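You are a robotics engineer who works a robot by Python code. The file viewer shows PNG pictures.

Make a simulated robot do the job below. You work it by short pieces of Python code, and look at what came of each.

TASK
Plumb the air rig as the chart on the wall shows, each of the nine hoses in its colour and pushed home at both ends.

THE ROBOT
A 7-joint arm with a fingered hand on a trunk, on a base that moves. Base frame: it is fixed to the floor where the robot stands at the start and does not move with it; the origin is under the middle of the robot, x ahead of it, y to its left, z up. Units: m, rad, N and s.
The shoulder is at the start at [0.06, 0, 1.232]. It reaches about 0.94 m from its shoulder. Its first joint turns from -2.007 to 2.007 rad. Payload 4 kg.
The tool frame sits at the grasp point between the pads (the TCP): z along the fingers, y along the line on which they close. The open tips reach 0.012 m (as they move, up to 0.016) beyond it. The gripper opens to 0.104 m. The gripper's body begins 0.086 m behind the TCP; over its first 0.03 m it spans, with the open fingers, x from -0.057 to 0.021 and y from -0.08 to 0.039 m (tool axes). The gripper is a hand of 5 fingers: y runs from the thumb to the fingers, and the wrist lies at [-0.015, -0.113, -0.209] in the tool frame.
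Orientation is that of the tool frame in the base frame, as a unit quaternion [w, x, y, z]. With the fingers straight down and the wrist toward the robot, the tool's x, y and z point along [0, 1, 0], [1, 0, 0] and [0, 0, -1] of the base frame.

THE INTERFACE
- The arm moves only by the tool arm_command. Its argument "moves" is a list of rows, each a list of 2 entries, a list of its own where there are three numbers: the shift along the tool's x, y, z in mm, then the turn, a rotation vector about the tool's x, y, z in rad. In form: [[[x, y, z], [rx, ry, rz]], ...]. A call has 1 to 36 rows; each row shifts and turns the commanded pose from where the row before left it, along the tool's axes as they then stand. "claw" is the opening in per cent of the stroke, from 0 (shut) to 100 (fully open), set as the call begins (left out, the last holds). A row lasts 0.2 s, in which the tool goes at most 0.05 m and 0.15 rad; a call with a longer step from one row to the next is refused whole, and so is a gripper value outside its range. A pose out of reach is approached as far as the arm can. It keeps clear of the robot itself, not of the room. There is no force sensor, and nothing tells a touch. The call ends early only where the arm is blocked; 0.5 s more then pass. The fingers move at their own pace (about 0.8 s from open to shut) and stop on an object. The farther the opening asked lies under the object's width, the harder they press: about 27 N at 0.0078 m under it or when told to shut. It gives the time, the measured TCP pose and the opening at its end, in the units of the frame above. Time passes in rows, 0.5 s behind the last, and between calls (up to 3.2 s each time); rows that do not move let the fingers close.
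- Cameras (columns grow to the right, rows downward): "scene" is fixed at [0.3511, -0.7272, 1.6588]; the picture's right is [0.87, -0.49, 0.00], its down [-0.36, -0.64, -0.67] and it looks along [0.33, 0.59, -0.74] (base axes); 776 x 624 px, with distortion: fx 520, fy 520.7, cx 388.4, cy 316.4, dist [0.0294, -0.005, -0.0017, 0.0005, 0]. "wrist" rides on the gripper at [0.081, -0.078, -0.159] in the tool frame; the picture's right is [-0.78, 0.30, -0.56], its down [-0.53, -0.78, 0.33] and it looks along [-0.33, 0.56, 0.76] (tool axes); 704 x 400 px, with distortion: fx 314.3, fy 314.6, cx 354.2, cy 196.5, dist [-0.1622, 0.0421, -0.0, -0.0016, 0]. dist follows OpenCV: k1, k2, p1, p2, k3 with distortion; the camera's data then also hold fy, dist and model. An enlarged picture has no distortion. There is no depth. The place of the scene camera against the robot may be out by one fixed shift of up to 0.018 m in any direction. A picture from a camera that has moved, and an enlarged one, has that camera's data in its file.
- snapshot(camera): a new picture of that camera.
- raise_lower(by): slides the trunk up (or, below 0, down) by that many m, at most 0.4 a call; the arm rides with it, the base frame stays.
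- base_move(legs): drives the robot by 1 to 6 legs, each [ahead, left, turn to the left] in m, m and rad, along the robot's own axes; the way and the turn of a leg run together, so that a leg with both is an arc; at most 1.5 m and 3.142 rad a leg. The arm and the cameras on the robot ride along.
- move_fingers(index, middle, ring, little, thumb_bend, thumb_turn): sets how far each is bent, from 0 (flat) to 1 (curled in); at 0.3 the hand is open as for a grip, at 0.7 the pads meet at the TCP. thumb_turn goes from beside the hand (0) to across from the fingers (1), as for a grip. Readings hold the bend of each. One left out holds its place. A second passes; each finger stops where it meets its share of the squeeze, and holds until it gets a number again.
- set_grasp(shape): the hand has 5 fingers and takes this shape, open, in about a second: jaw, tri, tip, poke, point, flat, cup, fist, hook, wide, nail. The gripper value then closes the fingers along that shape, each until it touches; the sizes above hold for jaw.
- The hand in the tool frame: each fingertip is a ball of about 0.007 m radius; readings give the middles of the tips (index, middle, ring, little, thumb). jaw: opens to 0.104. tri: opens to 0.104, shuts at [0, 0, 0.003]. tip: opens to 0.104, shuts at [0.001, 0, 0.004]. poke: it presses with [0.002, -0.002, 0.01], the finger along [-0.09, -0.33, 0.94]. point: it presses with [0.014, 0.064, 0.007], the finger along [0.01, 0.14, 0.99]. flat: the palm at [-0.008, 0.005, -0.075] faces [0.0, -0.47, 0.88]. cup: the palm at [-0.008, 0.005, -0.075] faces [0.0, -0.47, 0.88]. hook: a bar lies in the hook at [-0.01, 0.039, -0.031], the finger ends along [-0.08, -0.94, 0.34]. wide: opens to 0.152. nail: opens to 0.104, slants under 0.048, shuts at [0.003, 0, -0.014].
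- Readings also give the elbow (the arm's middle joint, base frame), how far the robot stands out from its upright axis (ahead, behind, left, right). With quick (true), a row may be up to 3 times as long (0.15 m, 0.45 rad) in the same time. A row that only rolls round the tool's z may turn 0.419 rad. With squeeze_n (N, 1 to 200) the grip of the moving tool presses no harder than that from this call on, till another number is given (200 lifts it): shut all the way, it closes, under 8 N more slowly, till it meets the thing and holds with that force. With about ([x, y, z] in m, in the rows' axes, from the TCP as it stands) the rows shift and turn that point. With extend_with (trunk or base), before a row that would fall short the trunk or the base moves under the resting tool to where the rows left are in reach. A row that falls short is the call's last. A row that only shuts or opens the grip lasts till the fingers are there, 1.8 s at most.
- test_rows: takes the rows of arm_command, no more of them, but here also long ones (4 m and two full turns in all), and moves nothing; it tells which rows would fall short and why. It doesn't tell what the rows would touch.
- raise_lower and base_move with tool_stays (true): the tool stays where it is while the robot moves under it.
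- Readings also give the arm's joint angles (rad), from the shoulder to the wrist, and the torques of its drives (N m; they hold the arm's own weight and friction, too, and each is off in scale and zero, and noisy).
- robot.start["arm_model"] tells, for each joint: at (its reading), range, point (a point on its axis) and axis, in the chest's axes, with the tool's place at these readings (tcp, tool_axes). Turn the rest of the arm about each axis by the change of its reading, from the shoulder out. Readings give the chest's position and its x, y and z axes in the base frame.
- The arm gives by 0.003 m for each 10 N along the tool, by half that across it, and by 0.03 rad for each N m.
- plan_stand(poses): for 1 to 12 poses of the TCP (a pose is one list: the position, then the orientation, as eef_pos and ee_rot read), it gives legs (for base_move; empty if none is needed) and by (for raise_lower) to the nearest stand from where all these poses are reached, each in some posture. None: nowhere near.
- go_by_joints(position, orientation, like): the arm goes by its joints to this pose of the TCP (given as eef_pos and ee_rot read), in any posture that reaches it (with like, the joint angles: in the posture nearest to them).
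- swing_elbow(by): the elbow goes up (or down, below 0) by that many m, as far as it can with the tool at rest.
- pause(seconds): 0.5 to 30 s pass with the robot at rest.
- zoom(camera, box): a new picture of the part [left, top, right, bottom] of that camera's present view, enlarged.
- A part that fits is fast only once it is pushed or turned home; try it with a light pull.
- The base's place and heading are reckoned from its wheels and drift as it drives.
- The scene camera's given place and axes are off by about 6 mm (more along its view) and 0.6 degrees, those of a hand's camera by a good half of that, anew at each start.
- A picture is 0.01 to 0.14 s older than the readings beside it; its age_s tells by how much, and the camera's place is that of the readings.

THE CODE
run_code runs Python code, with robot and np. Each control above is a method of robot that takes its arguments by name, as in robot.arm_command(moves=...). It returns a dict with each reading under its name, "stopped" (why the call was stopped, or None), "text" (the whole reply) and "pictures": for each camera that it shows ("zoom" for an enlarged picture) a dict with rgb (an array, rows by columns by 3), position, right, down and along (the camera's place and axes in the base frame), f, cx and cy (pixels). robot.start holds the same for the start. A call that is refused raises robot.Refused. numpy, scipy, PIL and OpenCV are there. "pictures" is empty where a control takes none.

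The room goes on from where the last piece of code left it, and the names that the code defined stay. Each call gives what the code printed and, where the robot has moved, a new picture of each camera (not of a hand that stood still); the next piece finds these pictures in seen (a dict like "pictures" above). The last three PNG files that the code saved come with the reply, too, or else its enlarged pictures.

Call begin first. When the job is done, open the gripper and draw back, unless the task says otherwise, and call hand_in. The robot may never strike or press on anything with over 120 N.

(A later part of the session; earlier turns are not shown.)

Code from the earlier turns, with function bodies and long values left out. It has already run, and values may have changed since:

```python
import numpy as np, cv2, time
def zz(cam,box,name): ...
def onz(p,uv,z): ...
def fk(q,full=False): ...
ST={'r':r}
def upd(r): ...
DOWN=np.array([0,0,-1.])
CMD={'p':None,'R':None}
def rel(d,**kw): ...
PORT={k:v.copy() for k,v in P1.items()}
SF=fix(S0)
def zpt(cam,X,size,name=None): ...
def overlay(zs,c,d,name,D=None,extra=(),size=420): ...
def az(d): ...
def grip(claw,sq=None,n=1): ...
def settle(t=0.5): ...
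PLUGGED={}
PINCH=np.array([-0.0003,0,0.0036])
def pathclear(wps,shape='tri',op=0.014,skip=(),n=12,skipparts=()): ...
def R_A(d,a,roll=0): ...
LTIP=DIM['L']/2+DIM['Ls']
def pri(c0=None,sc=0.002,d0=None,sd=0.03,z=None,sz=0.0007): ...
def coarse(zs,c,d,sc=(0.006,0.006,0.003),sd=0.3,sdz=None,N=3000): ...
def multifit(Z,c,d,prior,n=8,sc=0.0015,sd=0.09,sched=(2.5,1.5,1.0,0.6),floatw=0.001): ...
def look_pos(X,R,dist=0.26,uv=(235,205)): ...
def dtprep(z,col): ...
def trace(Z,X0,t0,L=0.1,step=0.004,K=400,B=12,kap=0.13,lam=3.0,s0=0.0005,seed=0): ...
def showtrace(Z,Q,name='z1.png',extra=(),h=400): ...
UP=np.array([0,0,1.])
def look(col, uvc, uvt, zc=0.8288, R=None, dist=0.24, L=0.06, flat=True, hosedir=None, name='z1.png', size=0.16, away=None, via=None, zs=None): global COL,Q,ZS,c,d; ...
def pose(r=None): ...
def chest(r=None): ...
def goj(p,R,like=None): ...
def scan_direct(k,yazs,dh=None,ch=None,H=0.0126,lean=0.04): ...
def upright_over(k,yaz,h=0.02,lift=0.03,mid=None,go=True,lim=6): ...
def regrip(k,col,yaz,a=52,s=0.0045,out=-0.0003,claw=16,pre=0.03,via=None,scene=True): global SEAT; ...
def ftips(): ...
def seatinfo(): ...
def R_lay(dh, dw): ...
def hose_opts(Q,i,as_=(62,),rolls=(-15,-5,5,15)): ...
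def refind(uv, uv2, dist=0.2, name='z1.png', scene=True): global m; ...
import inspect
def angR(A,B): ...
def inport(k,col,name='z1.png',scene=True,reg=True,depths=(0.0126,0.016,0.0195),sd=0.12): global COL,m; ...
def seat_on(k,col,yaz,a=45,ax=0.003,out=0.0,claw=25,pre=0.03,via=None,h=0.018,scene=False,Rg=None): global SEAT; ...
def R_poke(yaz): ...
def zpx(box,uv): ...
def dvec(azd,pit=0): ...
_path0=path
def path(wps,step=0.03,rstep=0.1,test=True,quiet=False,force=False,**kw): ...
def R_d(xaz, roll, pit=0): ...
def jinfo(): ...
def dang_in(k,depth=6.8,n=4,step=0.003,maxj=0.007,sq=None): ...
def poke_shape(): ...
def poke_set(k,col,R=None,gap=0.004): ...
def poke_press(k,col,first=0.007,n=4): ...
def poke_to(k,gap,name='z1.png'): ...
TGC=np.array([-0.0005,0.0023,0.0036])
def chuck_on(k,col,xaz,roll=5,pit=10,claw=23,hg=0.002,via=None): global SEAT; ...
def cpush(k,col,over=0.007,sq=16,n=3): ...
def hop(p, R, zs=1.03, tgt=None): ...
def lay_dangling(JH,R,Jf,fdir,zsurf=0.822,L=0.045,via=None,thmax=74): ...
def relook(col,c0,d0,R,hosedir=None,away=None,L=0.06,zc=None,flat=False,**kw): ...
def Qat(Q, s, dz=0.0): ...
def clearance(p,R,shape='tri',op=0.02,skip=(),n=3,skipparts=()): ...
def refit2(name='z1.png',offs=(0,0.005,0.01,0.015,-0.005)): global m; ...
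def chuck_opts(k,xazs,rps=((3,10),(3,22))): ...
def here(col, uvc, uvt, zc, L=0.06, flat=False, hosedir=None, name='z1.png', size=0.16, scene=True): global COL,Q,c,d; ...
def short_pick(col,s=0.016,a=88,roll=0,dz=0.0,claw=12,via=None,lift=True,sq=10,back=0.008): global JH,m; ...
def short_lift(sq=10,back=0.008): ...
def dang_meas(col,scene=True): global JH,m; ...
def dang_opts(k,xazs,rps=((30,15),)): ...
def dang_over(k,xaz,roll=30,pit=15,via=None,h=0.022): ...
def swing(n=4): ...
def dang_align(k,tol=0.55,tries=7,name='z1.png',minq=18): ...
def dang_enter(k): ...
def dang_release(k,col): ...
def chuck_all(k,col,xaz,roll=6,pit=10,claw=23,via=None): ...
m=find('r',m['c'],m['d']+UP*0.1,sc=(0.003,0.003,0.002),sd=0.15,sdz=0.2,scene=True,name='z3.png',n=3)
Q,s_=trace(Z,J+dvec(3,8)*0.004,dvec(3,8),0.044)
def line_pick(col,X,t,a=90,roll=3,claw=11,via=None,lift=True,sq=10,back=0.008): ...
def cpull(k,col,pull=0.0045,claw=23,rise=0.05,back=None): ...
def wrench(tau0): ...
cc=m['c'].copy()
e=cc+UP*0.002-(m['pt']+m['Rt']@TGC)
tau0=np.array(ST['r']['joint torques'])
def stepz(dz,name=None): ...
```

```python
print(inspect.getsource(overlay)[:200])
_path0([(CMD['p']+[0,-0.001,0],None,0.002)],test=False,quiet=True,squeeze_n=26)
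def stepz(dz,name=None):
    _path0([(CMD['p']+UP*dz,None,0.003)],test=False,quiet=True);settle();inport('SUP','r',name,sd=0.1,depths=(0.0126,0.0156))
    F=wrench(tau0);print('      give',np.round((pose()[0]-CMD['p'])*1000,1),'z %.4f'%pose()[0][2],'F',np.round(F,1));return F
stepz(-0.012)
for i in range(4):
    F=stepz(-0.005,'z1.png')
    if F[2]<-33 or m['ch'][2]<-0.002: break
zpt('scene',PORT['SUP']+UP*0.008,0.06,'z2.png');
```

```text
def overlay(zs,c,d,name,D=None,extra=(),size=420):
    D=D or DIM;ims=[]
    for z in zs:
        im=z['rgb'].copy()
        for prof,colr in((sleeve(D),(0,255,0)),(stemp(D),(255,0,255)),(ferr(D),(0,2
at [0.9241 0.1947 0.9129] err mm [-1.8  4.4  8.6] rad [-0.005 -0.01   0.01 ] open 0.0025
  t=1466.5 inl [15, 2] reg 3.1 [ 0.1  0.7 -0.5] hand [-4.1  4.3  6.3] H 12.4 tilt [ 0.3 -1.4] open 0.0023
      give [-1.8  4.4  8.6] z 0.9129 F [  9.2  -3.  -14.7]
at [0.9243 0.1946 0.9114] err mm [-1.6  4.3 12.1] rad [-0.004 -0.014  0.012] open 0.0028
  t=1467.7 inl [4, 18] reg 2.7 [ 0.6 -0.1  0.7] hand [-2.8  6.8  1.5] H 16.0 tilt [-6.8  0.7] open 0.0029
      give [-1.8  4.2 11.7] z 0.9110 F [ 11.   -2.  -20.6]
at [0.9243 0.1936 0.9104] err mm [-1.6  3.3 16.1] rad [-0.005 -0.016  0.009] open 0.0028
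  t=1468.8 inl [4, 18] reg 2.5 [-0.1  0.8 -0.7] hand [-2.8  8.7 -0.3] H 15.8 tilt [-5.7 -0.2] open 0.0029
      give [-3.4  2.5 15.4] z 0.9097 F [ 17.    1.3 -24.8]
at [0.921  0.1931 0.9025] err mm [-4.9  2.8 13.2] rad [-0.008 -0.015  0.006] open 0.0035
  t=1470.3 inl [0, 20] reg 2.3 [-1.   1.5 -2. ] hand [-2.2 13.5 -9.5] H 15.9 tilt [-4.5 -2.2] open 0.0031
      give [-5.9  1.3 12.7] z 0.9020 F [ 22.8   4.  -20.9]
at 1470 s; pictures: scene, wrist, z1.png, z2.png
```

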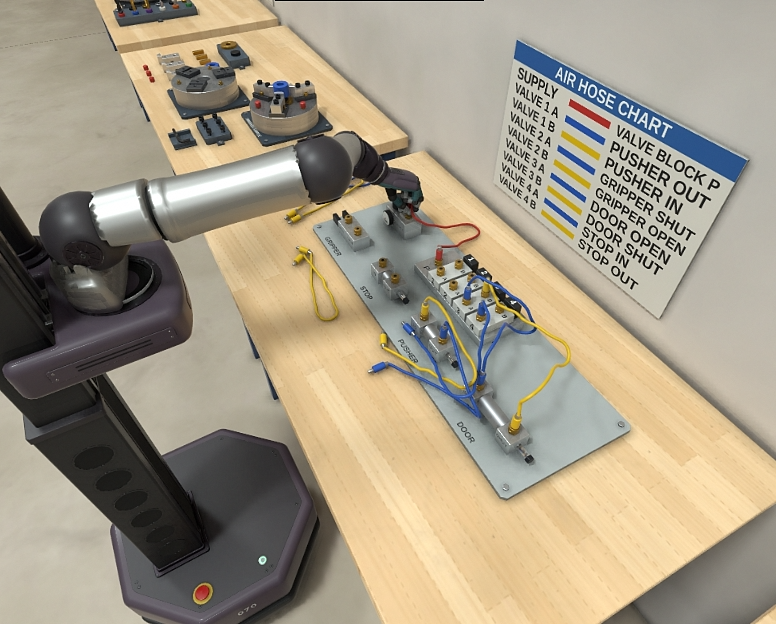

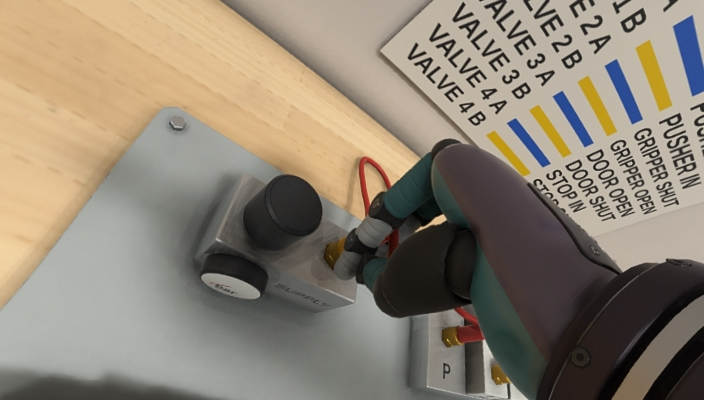

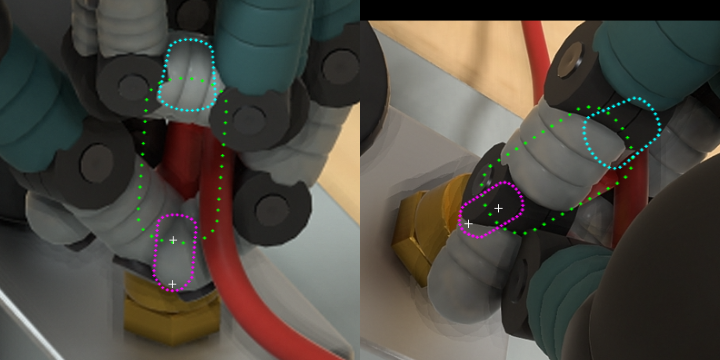

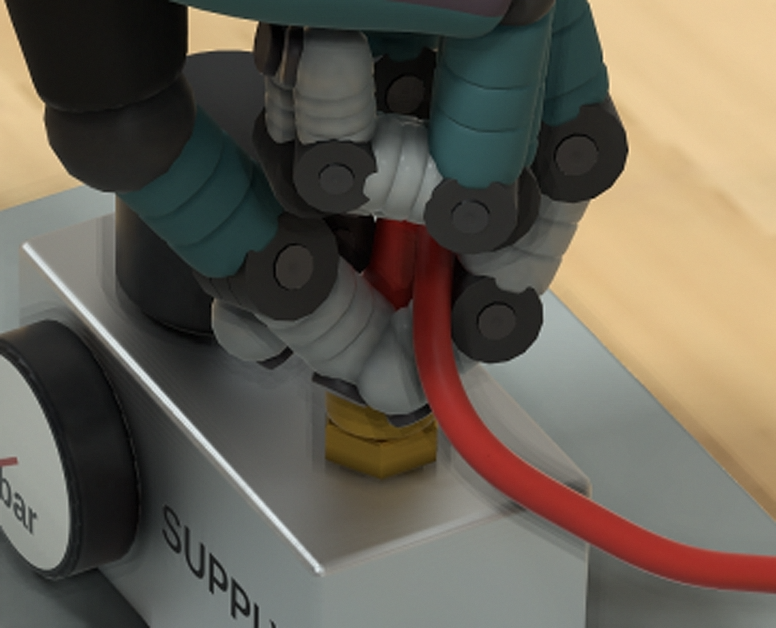

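```python
pm,Rm=pose();print(ftips())
_path0([(pm+[0.002,0,0.002],None,0.005)],test=False,quiet=True,squeeze_n=10);grip(23);print(ftips(),np.round(wrench(tau0),1))
zpt('wrist',PORT['SUP']+UP*0.015,0.12,'z1.png');zpt('scene',PORT['SUP']+UP*0.015,0.1,'z2.png');
```

```text
[[4.9, -11.1, -3.8], [-13.7, 4.9, 0.7], [-6.7, 1.0, -1.4]]
[[9.2, 11.0, 3.0], [-11.0, 21.8, 4.2], [0.4, -20.1, 3.2]] [33.5  5.2 -2.5]
at 1474 s; pictures: scene, wrist, z1.png, z2.png
```

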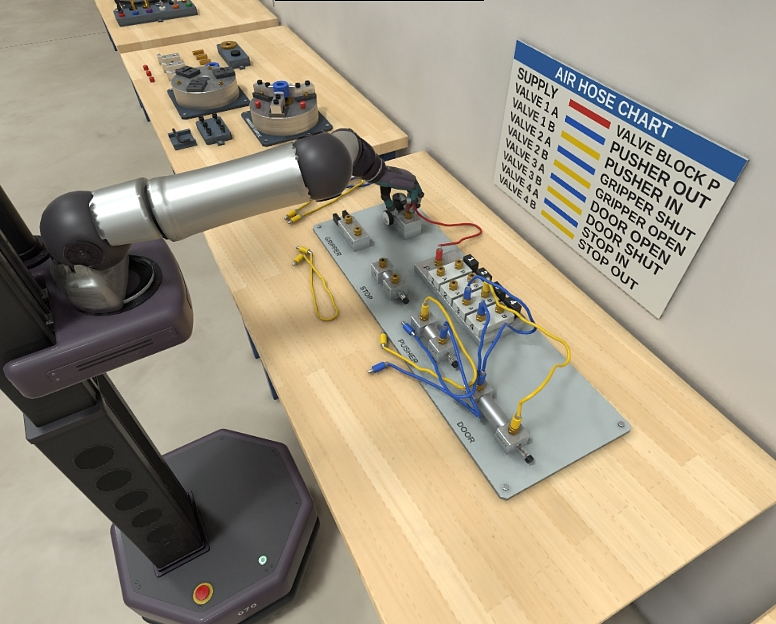

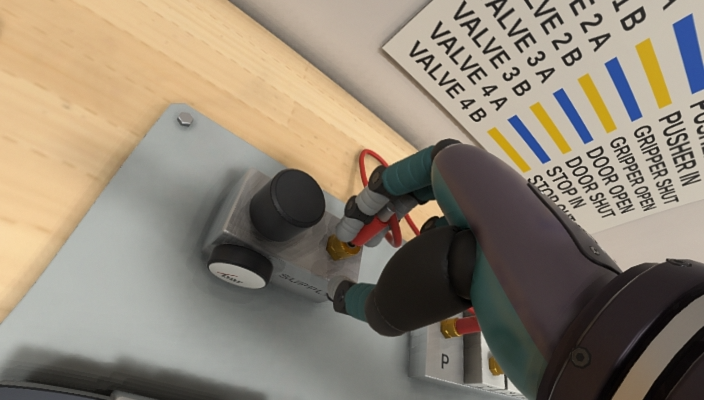

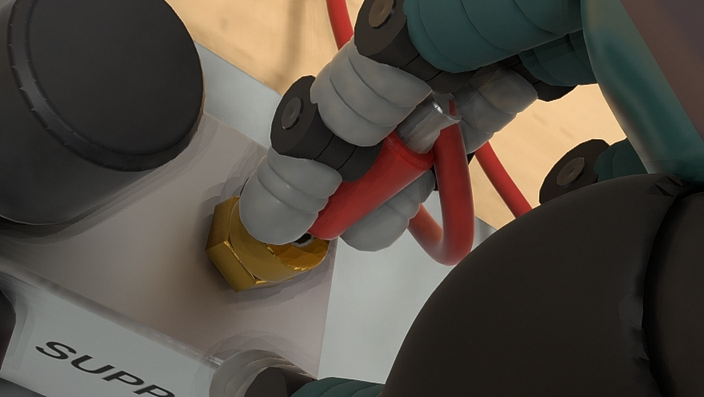

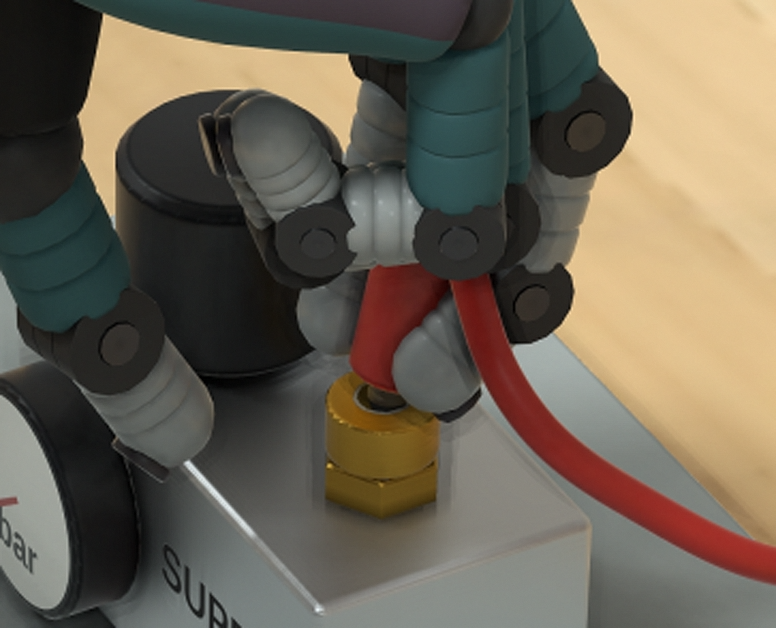

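```python
print(ST['r']['bend'])
r=upd(robot.move_fingers(index=0.69,middle=0.40));upd(robot.pause(seconds=0.5));print(ST['r']['bend'],ftips(),np.round(wrench(tau0),1),np.round((pose()[0]-CMD['p'])*1000,1))
zpt('wrist',PORT['SUP']+UP*0.015,0.12,'z1.png');zpt('scene',PORT['SUP']+UP*0.015,0.1,'z2.png');
```

```text
[0.69, 0.58, 0.95, 0.96, 0.61, 1.0]
[0.66, 0.41, 0.95, 0.96, 0.6, 1.0] [[8.6, 13.1, 3.4], [-10.1, 45.4, 4.4], [0.4, -20.1, 3.2]] [-0.9 -0.9 -0.8] [ 0.7  2.  -1.3]
at 1476 s; pictures: scene, wrist, z1.png, z2.png
```

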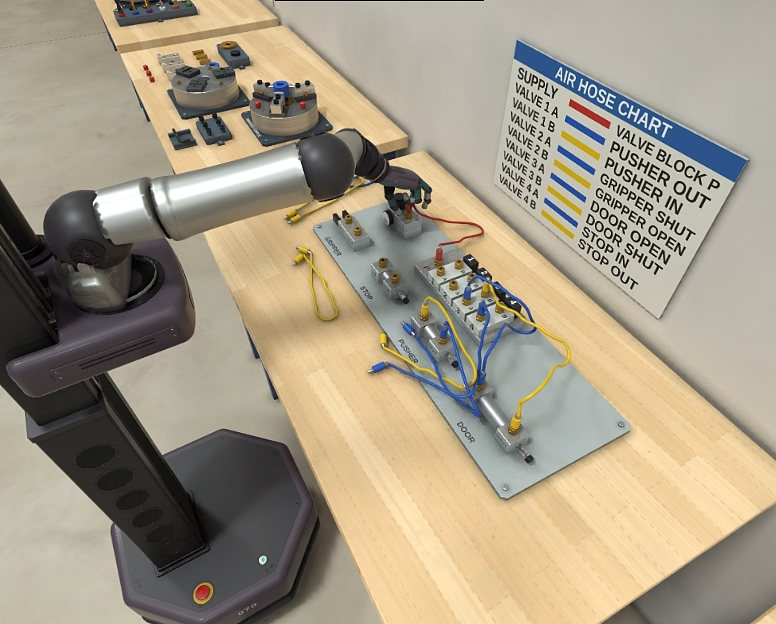

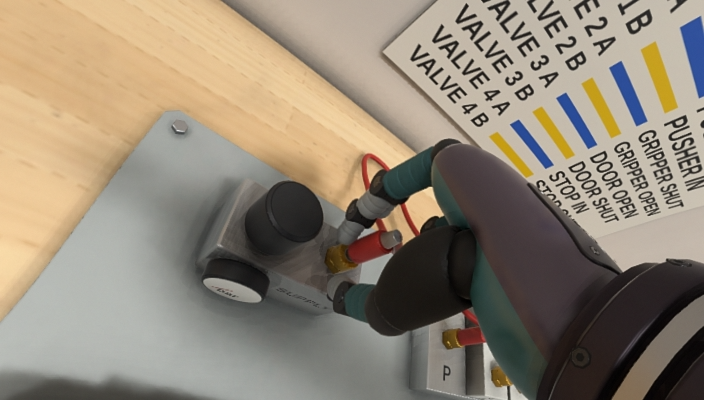

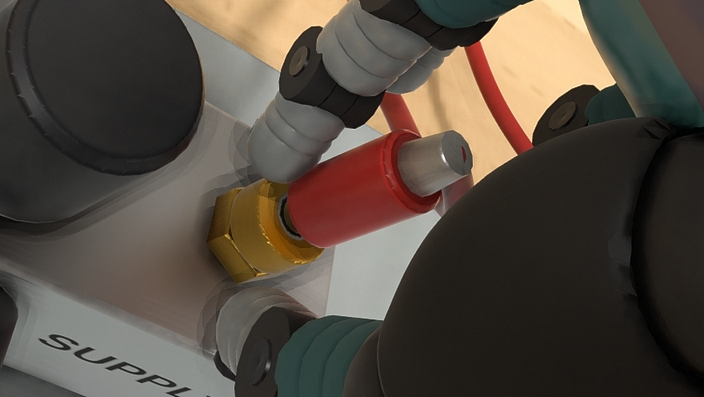

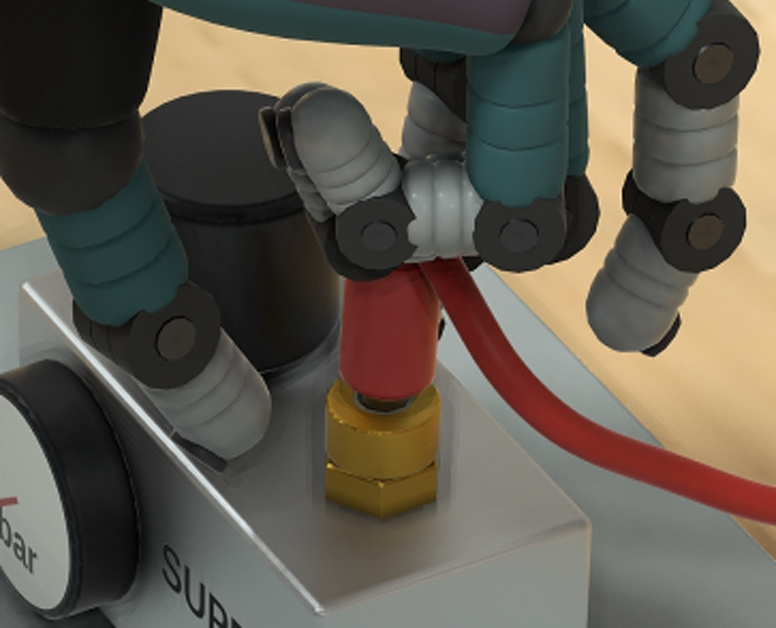

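```python
rel(UP*0.05,step=0.008,test=False,quiet=True);grip(22,sq=10);settle()
inport('SUP','r','z1.png',sd=0.1)
def cpush(k,col,over=0.007,sq=16,n=4,fmin=12):
    global tau0
    dn=m['h']/1000-0.0126;tau0=np.array(ST['r']['joint torques']);ch0=m['ch'].copy()
    grip(0,sq=sq);print('  ',ftips(),ST['r']['opening'])
    rel(DOWN*(dn+over),step=0.003,test=False,quiet=True);settle()
    for i in range(n):
        inport(k,col,'z1.png',sd=0.1,depths=(0.0126,0.016));F=wrench(tau0);g=pose()[0]-CMD['p'];print('    give',np.round(g*1000,1),'F',np.round(F,1),ftips())
        if m['h']<13.1 and (-F[2]>fmin or g[2]>0.009): return True
        if g[2]>0.013 or -F[2]>22 or ftips()[0][1]<3 or ftips()[1][1]<3: return m['h']<13.2
        if i<n-1: rel([m['d'][0]*0.025,m['d'][1]*0.025,-0.0025],step=0.003,test=False,quiet=True);settle()
    return m['h']<13.2
def cpull(k,col,pull=0.0015,claw=23,rise=0.05,back=None):
    g=(pose()[0]-CMD['p'])[2];z0=pose()[0][2]
    rel(UP*(g+pull),step=0.004,test=False,quiet=True);settle();print('   pull: hand rose %.1f mm, give %.1f'%((pose()[0][2]-z0)*1000,(pose()[0]-CMD['p'])[2]*1000),'F',np.round(wrench(tau0),1))
    inport(k,col,None,sd=0.1,depths=(0.0126,))
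    rel(DOWN*(pull+0.008),step=0.004,test=False,quiet=True);rel(UP*0.005,step=0.004,test=False,quiet=True);grip(claw)
    if back: rel(-SEAT['ap']*back,step=0.01,test=False,quiet=True)
    rel(UP*rise,step=0.01,test=False,quiet=True);settle()
    inport(k,col,'z3.png',sd=0.1,depths=(0.0126,0.016))
    if m['h']<13.1: PLUGGED[k]=col
    print(PLUGGED)
chuck_all('SUP','r',82,7,4,claw=22)
```

```text
t=1479.8 inl [52, 95] reg 2.8 [-0.3  1.6 -1.4] hand [ 0.   0.1 42.8] H 16.9 tilt [1.8 2.3] open 0.0204
 clear [(10.0, 'itip', 'knob')] [(7.3, 'idip', 'knob')]
  t=1481.4 inl [60, 90] reg 2.9 [ 0.2  0.3 -0. ] hand [ 1.6 -1.4 35.7] H 17.0 tilt [1.7 2.4] open 0.0204
   e [  0.7   0.2 -30.3]
   e(kin) [ 0.5 -2.5 -0.7]
   e(kin) [ 0.8  2.3 -0.9]
  t=1484.9 inl [48, 94] reg 2.9 [-0.1 -0.1 -0.1] hand [1.5 1.5 4.4] H 17.0 tilt [2.  2.2] open 0.0204
   e [0.  2.6 1. ]
  t=1486.1 inl [67, 104] reg 2.5 [0.8 0.2 0.5] hand [-1.9  1.5  4.8] H 17.4 tilt [2.  2.5] open 0.0204
   e [-0.3 -0.6  0.9]
   [[8.3, 7.0, 3.0], [-8.4, 13.3, 4.3], [0.0, -8.7, 3.0]] 0.0047
at [0.9259 0.1938 0.9108] err mm [-0.3  4.   5.7] rad [-0.    -0.003  0.008] open 0.0041
  t=1489.1 inl [63, 61] reg 2.1 [ 1.1 -1.2  1.8] hand [-3.   3.   4.2] H 12.8 tilt [-0.4  2.5] open 0.0041
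    give [-0.3  4.   5.7] F [  2.7  -2.3 -11.6] [[7.4, 7.4, 4.4], [-8.6, 13.1, 4.2], [0.0, -8.7, 3.0]]
at [0.9259 0.1941 0.9105] err mm [-0.1  3.2  7.9] rad [ 0.001 -0.005  0.009] open 0.0041
  t=1489.9 inl [65, 62] reg 2.1 [ 2.3 -0.8  2.6] hand [-3.2  3.2  4.1] H 12.8 tilt [-0.3  1.4] open 0.0041
    give [-0.2  3.4  7.7] F [  2.8  -1.6 -14.4] [[7.4, 7.4, 4.4], [-8.6, 13.1, 4.2], [0.0, -8.7, 3.0]]
pushed True
   pull: hand rose 1.2 mm, give -0.3 F [ 1.7 -2.4  0.8]
  t=1491.4 inl [67, 53] reg 2.2 [ 1.8 -0.1  1.6] hand [-2.9  2.8  5. ] H 12.9 tilt [-0.1  1.9] open 0.0038
at [0.9255 0.1948 0.9104] err mm [-0.5  3.9  8.1] rad [-0.001 -0.006  0.009] open 0.0039
at [0.9255 0.195  0.9108] err mm [-0.5  4.1  3.5] rad [-0.003 -0.003  0.007] open 0.0041
  t=1496.4 inl [49, 83] reg 2.9 [ 0.1  0.6 -0.3] hand [ 0.2 -2.7 51.2] H 12.1 tilt [0.1 0.2] open 0.0221
{'DO': 'b', 'DS': 'y', 'PI': 'y', 'PO': 'b', '4A': 'b', '3B': 'y', '3A': 'b', 'P': 'r', 'SUP': 'r'}
at 1496 s; pictures: scene, wrist, z2.png, z1.png, z3.png
```

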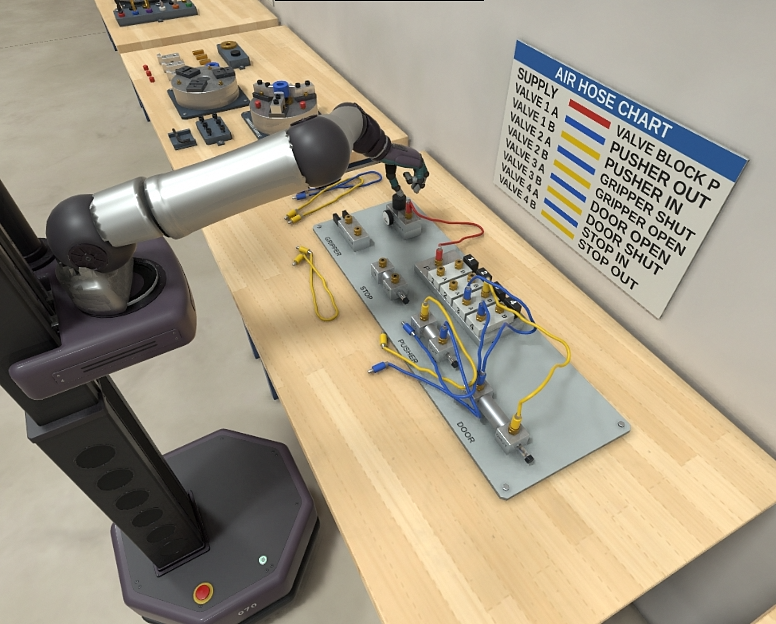

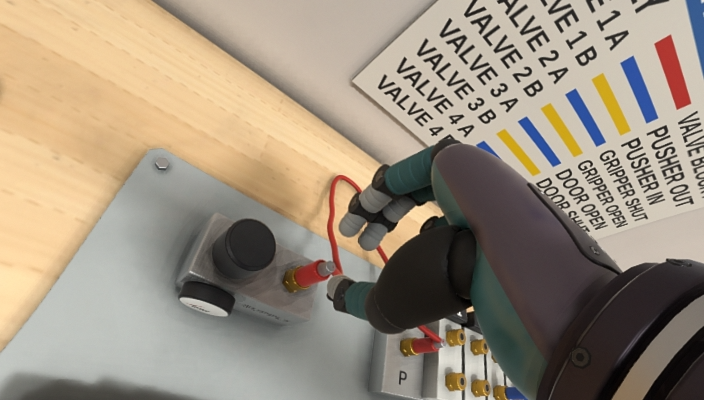

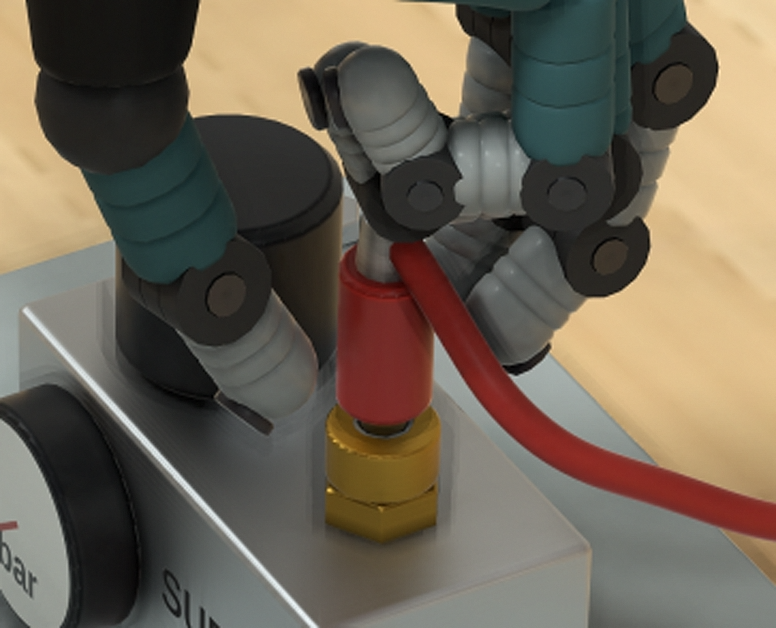

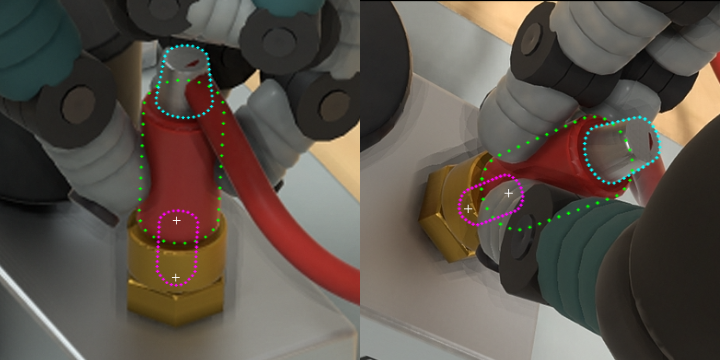

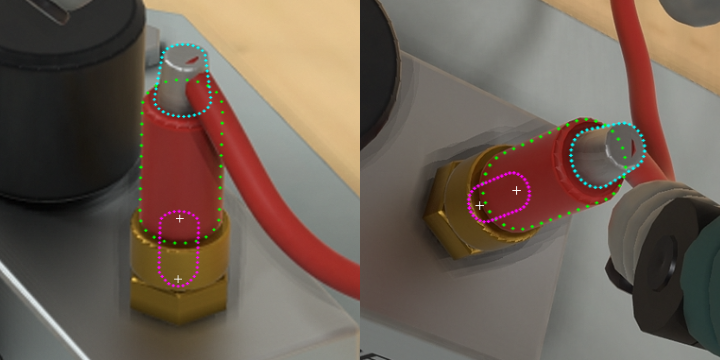

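```python
path([(CMD['p']+[0,0.0,0.07],None)],step=0.03,quiet=True)
zz('scene',(355,295,515,425),'z2.png')
X=onz(SF,(383,367),0.83);print(X)
zsb=dtprep(zpt('scene',X,0.16),'b')
Rg=R_A(dvec(120),90);p=look_pos(X+[0.01,-0.01,0],Rg,0.24,uv=(255,200));print(p)
hop(p,Rg,zs=1.03,tgt=(X+[0.01,-0.015,0.005],Rg))
look('b',(379,367),(370.5,372),zc=0.8288,R=Rg,flat=False,hosedir=dvec(-60,8),L=0.048,zs=zsb)
print(np.round(Q[::2],4))
```

```text
[ 0.659  -0.1579  0.83  ]
[ 0.6754 -0.2344  0.8889]
  like [ 0.47  0.64 -0.47  1.73 -2.01 -1.06  1.05] 0.0
q [ 0.44  0.65 -0.51  1.73 -1.99 -1.07  1.05]
 clear [(47.6, 'mtip', 'panel', 1.0)]
c [ 0.6523 -0.1521  0.8272] az -180 pitch 0 inl [108, 96] hose az 113 z [ 4.4  5.3  6.1  7.   8.1  9.3 10.8] score [0.8 0.9 0.9 0.9 0.9 0.9 0.9]
[[ 0.6755 -0.1558  0.8264]
 [ 0.6784 -0.1623  0.8273]
 [ 0.6814 -0.1694  0.8281]
 [ 0.6843 -0.1768  0.829 ]
 [ 0.6872 -0.1842  0.8301]
 [ 0.6902 -0.1915  0.8313]
 [ 0.6936 -0.1987  0.8328]]
at 1505 s; pictures: scene, wrist, z2.png, z1.png
```

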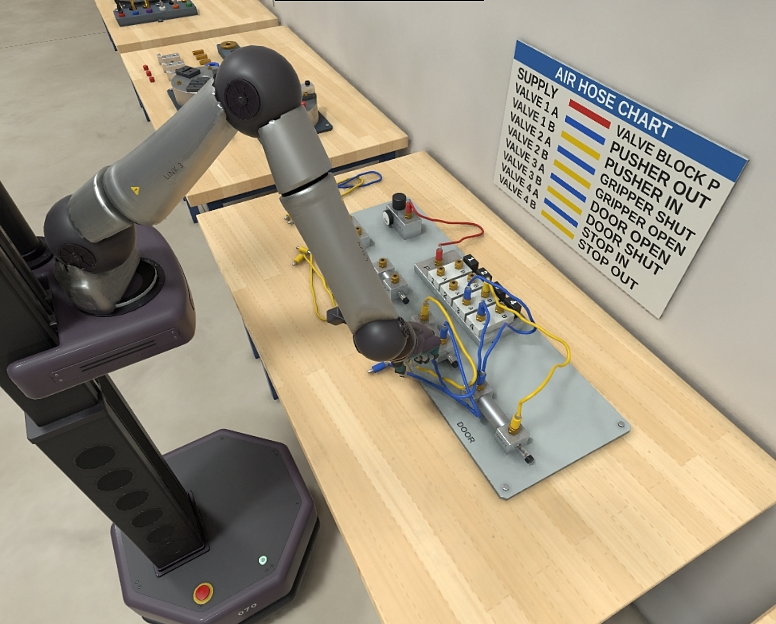

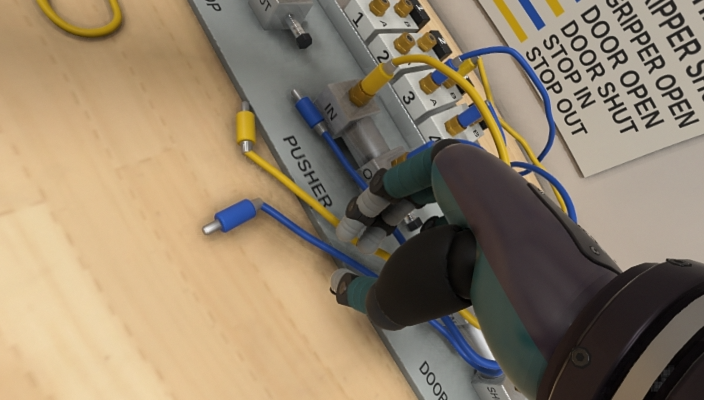

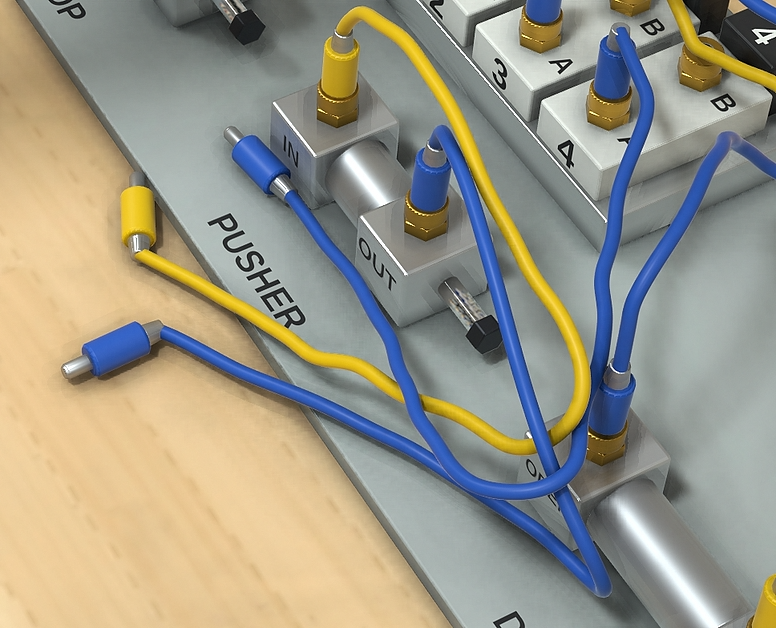

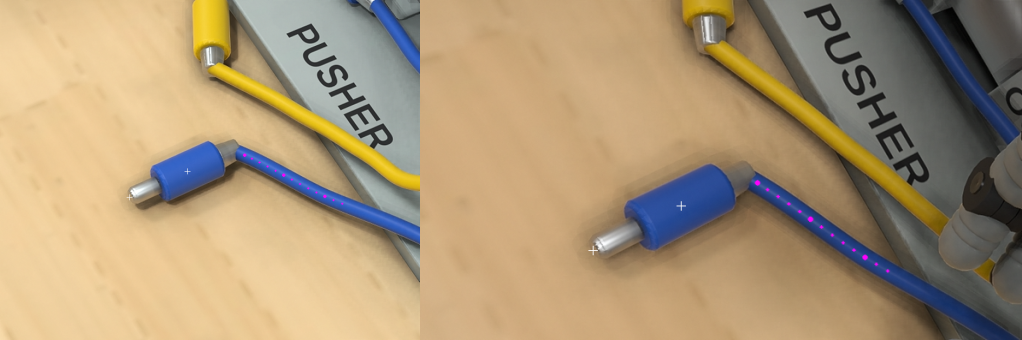

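```python
Rg=R_A(dvec(75),90);X=np.array([0.745,-0.15,0.85])
hop([0.70,0.05,1.05],Rg,zs=1.03,tgt=(X,Rg))
zsb=dtprep(zpt('scene',X,0.26),'b')
p=look_pos(X,Rg,0.29,uv=(255,200));print(p,pathclear([(p,Rg)]))
path([(p+UP*0.04,Rg),(p,Rg)],step=0.04,quiet=True);settle()
Z=[zsb,dtprep(zpt('wrist',X,0.26),'b')]
c0=onz(SF,(408,328.5),0.838);d0=onz(SF,(402.5,322),0.835)-c0;d0/=np.linalg.norm(d0)
c1,d1,s=coarse(Z,c0,d0,(0.004,0.004,0.003),0.2,0.2);c,d,q=multifit(Z,c1,d1,pri(c1,0.003,d1,0.2),n=2);print(c,az(d),d,q)
J=c-d*0.0215;Q,s_=trace(Z,J-d*0.003,-d+UP*0.2,0.14,kap=0.15);print(np.round(np.c_[Q,s_][::2],3));showtrace(Z,Q,'z1.png',extra=[c,c+d*LTIP,J],h=420)
```

```text
like [-0.92  0.38 -0.9   2.2   0.53  0.1  -0.1 ] 0.0
q [-0.94  0.38 -0.92  2.2   0.51  0.11 -0.08]
[ 0.6827 -0.1918  0.9538] [(58.5, 'idip', 'POhose', 1.0)]
[ 0.754  -0.1008  0.8361] 94.50587767406154 [-0.0786  0.9969 -0.0097] [112, 128]
[[ 0.756 -0.126  0.836  1.037]
 [ 0.755 -0.134  0.837  1.016]
 [ 0.754 -0.142  0.838  1.004]
 [ 0.753 -0.15   0.84   1.003]
 [ 0.752 -0.157  0.841  0.989]
 [ 0.751 -0.165  0.842  1.001]
 [ 0.751 -0.173  0.844  0.959]
 [ 0.75  -0.181  0.845  0.991]
 [ 0.749 -0.189  0.847  1.004]
 [ 0.747 -0.196  0.849  0.997]
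 [ 0.745 -0.204  0.851  0.944]
 [ 0.743 -0.211  0.854  0.968]
 [ 0.741 -0.218  0.857  0.993]
 [ 0.739 -0.224  0.861  0.881]
 [ 0.736 -0.231  0.864  0.19 ]
 [ 0.732 -0.238  0.868  0.186]
 [ 0.729 -0.244  0.871  0.699]
 [ 0.726 -0.25   0.875  0.178]]
at 1515 s; pictures: scene, wrist, z1.png
```

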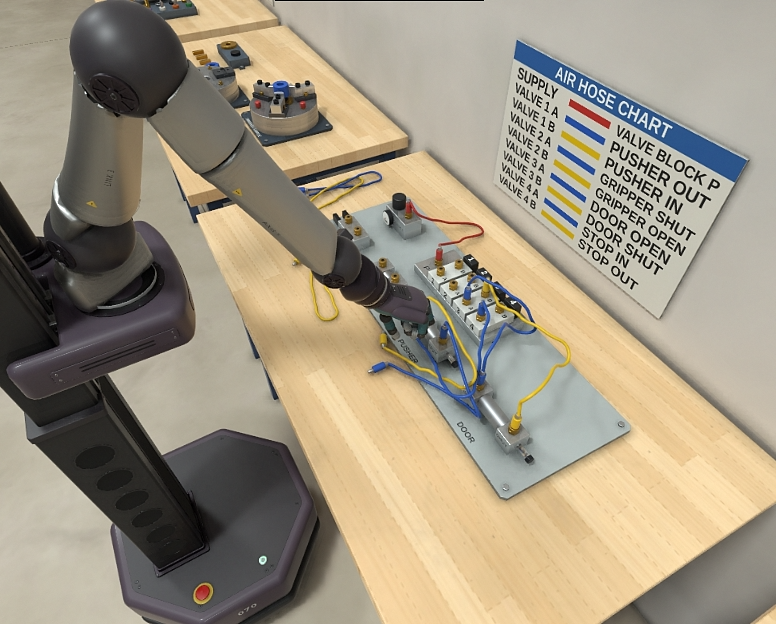

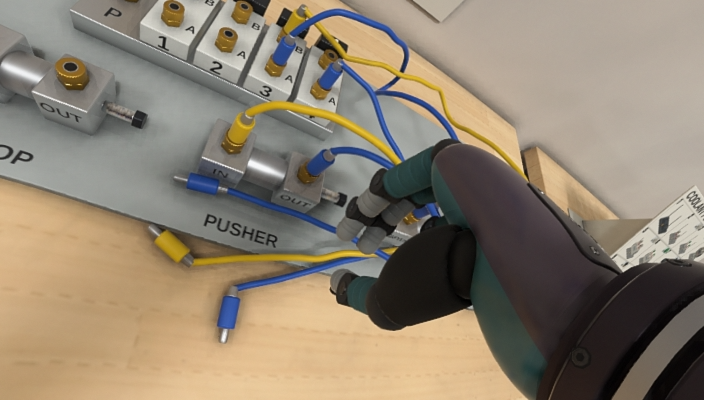

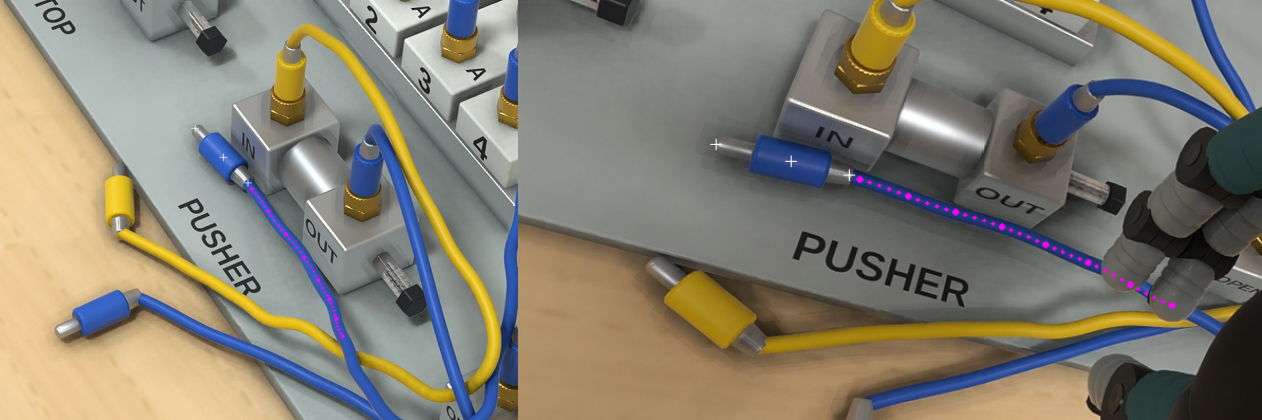

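```python
r=upd(robot.set_grasp(shape='point'));upd(robot.pause(seconds=1));print(ST['r']['fingertips'])
FT=np.array(ST['r']['fingertips'][0]);R=R_d(88,10,0)
tgt=np.array([0.7595,-0.149,0.839]);p=tgt-R@FT;print(p)
path([(p+[0,0,0.07],R),(p+[-0.004,0,0.035],R,0.01)],force=True,quiet=True);settle()
pm,Rm=pose();X=pm+Rm@FT;print(X)
Z=[dtprep(zpt('scene',tgt+UP*0.015,0.14),'b'),dtprep(zpt('wrist',tgt+UP*0.015,0.14),'b')]
showtrace(Z,Q[:12],'z1.png',extra=[X,X-UP*0.007,tgt],h=420)
```

```text
[[0.0144, 0.0632, -0.0007], [-0.0095, -0.0068, -0.0588], [-0.0251, -0.0098, -0.0619], [-0.037, -0.0097, -0.0657], [0.0175, 0.0302, -0.0269]]
[ 0.6969 -0.1612  0.8273]
[ 0.7591 -0.1499  0.8749]
at 1520 s; pictures: scene, wrist, z1.png
```

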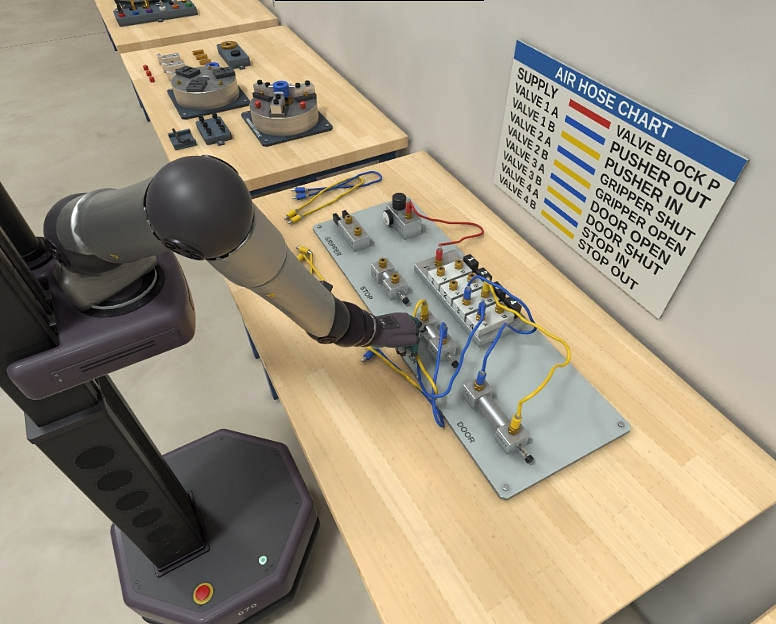

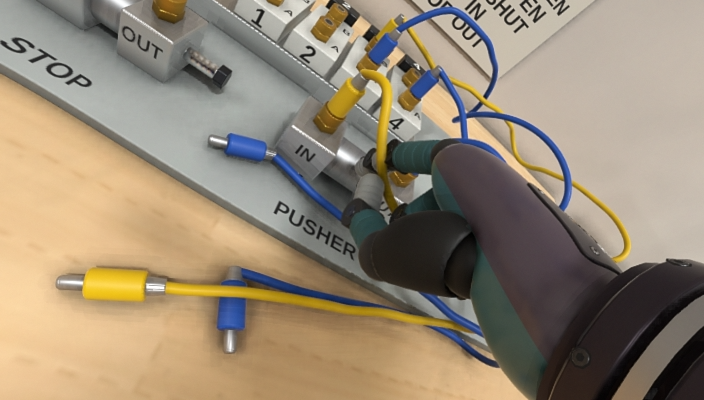

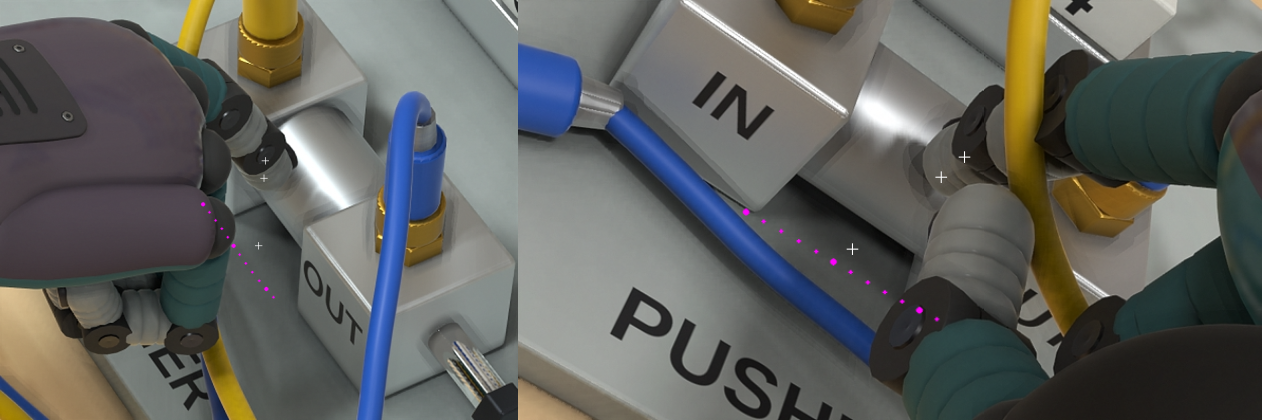

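```python
upd(robot.move_fingers(thumb_bend=0.4))
path([(CMD['p']+[0.004,0,0.04],None,0.006)],force=True,quiet=True);settle()
zpt('scene',tgt+UP*0.05,0.25,'z1.png');
```

```text
at [ 0.7009 -0.1621  0.9026] err mm [ 4.  -0.9  0.3] rad [ 0.01  -0.003  0.001] open 0.0964
at 1524 s; pictures: scene, wrist, z1.png
```

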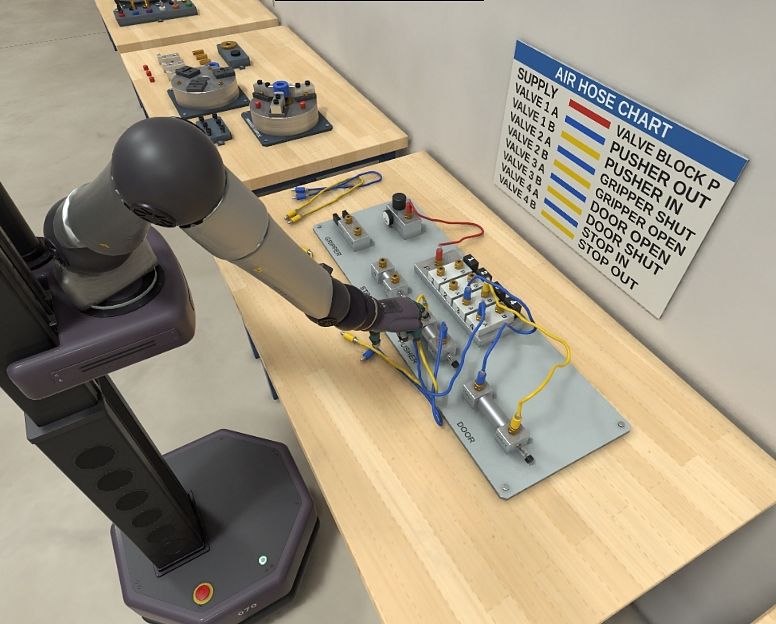

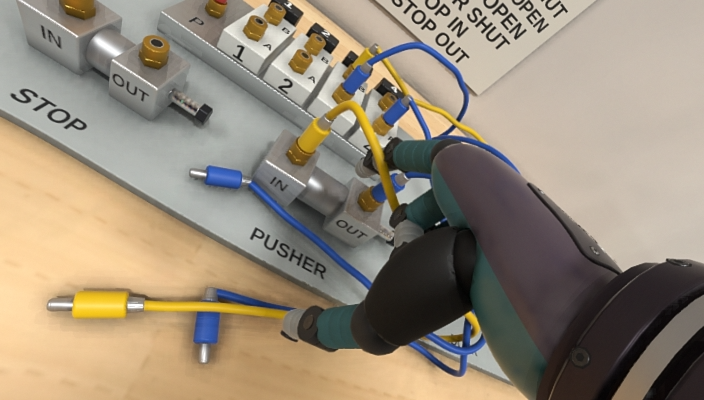

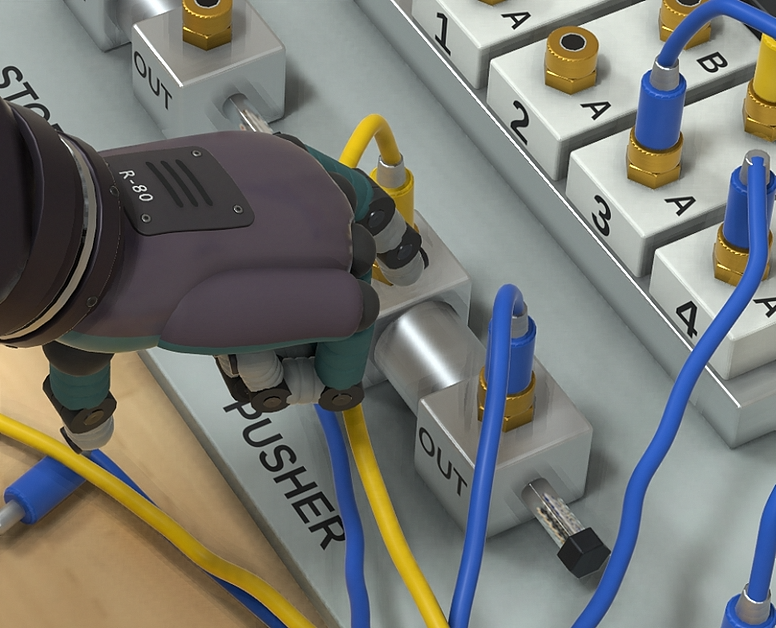

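```python
path([(CMD['p']+[0.0,0,0.10],None,0.012)],force=True,quiet=True);settle()
upd(robot.set_grasp(shape='tri'));grip(14)
Rg=R_A(dvec(75),90);X=np.array([0.70,-0.16,0.85])
hop([0.70,0.08,1.06],Rg,zs=1.0,tgt=(X,Rg))
zs_=zpt('scene',X,0.42,'z2.png')
p=look_pos(X,Rg,0.36,uv=(235,200));print(p)
path([(p,Rg)],step=0.04,quiet=True);settle();zw_=zpt('wrist',X,0.42,'z1.png')
```

```text
like [-1.18  0.46 -1.12  2.18  0.69  0.19 -0.15] 0.0
q [-1.16  0.44 -1.1   2.17  0.6   0.19 -0.07]
[ 0.6145 -0.2074  1.0221]
at [ 0.6112 -0.2105  1.0219] err mm [-3.4 -3.2 -0.2] rad [0.004 0.001 0.   ] open 0.0148
at 1540 s; pictures: scene, wrist, z2.png, z1.png
```

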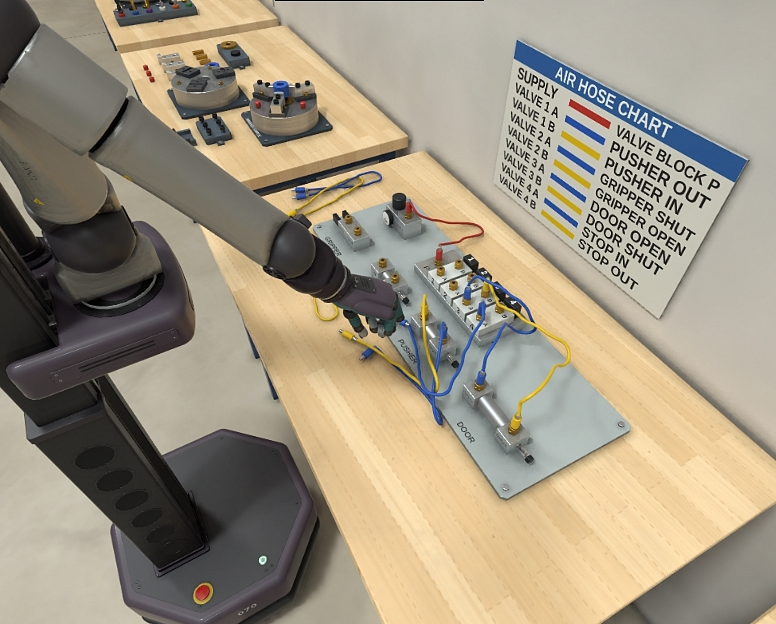

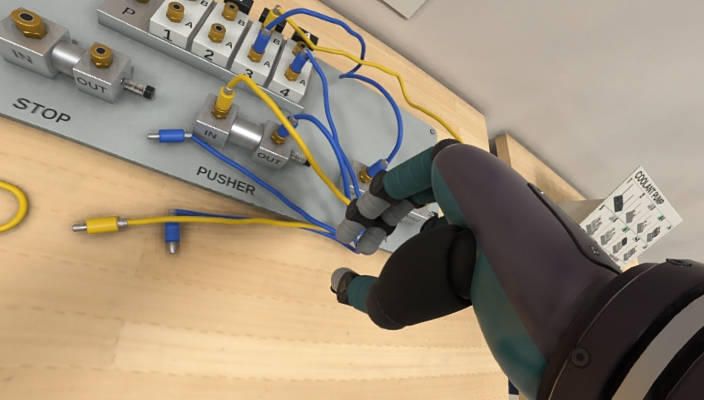

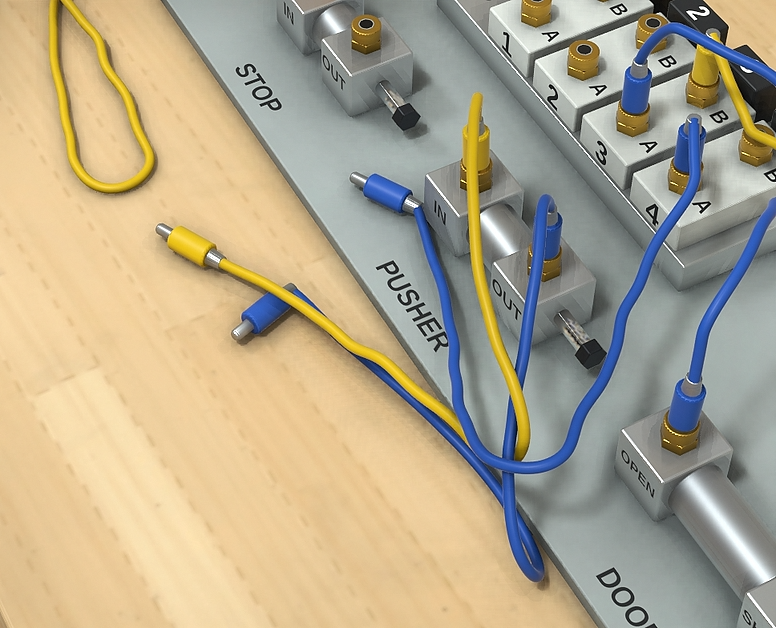

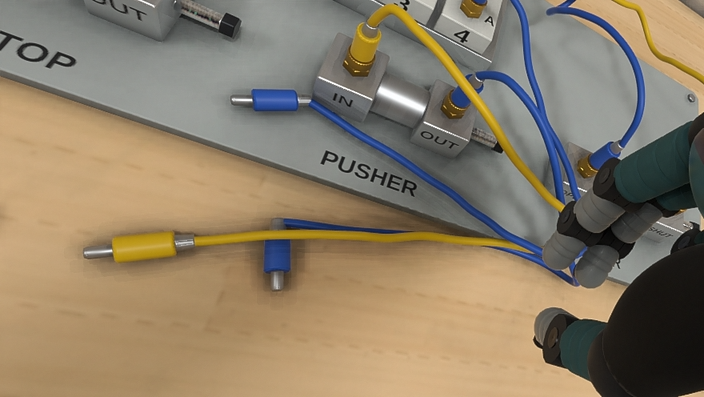

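```python
c0=onz(zs_,(388,193),0.8368);d0=onz(zs_,(353,177),0.8368)-c0;d0/=np.linalg.norm(d0);print(c0,az(d0))
Rg=R_A(d0,90,-5)
path([(np.array([0.70,0.08,1.03]),None)],step=0.04,quiet=True);settle()
relook('b',c0,d0,Rg,hosedir=dvec(-105,5),flat=True,dist=0.26)
for roll in (3,-5,-12):
    R=R_A(d,90,roll);p=c-R@PINCH+UP*0.001;print(roll,clearance(p,R,op=0.018,n=5,skip=('panel',)))
```

```text
[ 0.7512 -0.0731  0.8368] 117.99149804487409
 clear [(-0.6, 'rpip', 'POhose', 1.0)]
c [ 0.7508 -0.0737  0.8371] az 116 pitch -0 inl [97, 2] hose az 73 z [14.3 13.9 12.3  9.3  6.3  4.3  3.5  3.3] score [0.2 0.2 0.2 0.5 0.9 1.  0.2 0.2]
3 [(-8.5, 'lpip', 'PIplug'), (-8.3, 'lpip', 'PI'), (-5.7, 'lpro', 'PIplug'), (-5.5, 'lpip', 'PIhose'), (-5.5, 'lpip', 'PItop')]
-5 [(-11.2, 'lmcp', 'PIhose'), (-9.0, 'lpro', 'PIplug'), (-8.8, 'lpip', 'PIplug'), (-7.3, 'lpro', 'PIhose'), (-7.3, 'lpro', 'PItop')]
-12 [(-5.9, 'lpro', 'PIplug'), (-5.4, 'lpip', 'PIplug'), (-5.4, 'lpip', 'PI'), (-5.3, 'lmcp', 'PIhose'), (-2.9, 'lpro', 'PIhose')]
at 1546 s; pictures: scene, wrist, z1.png
```

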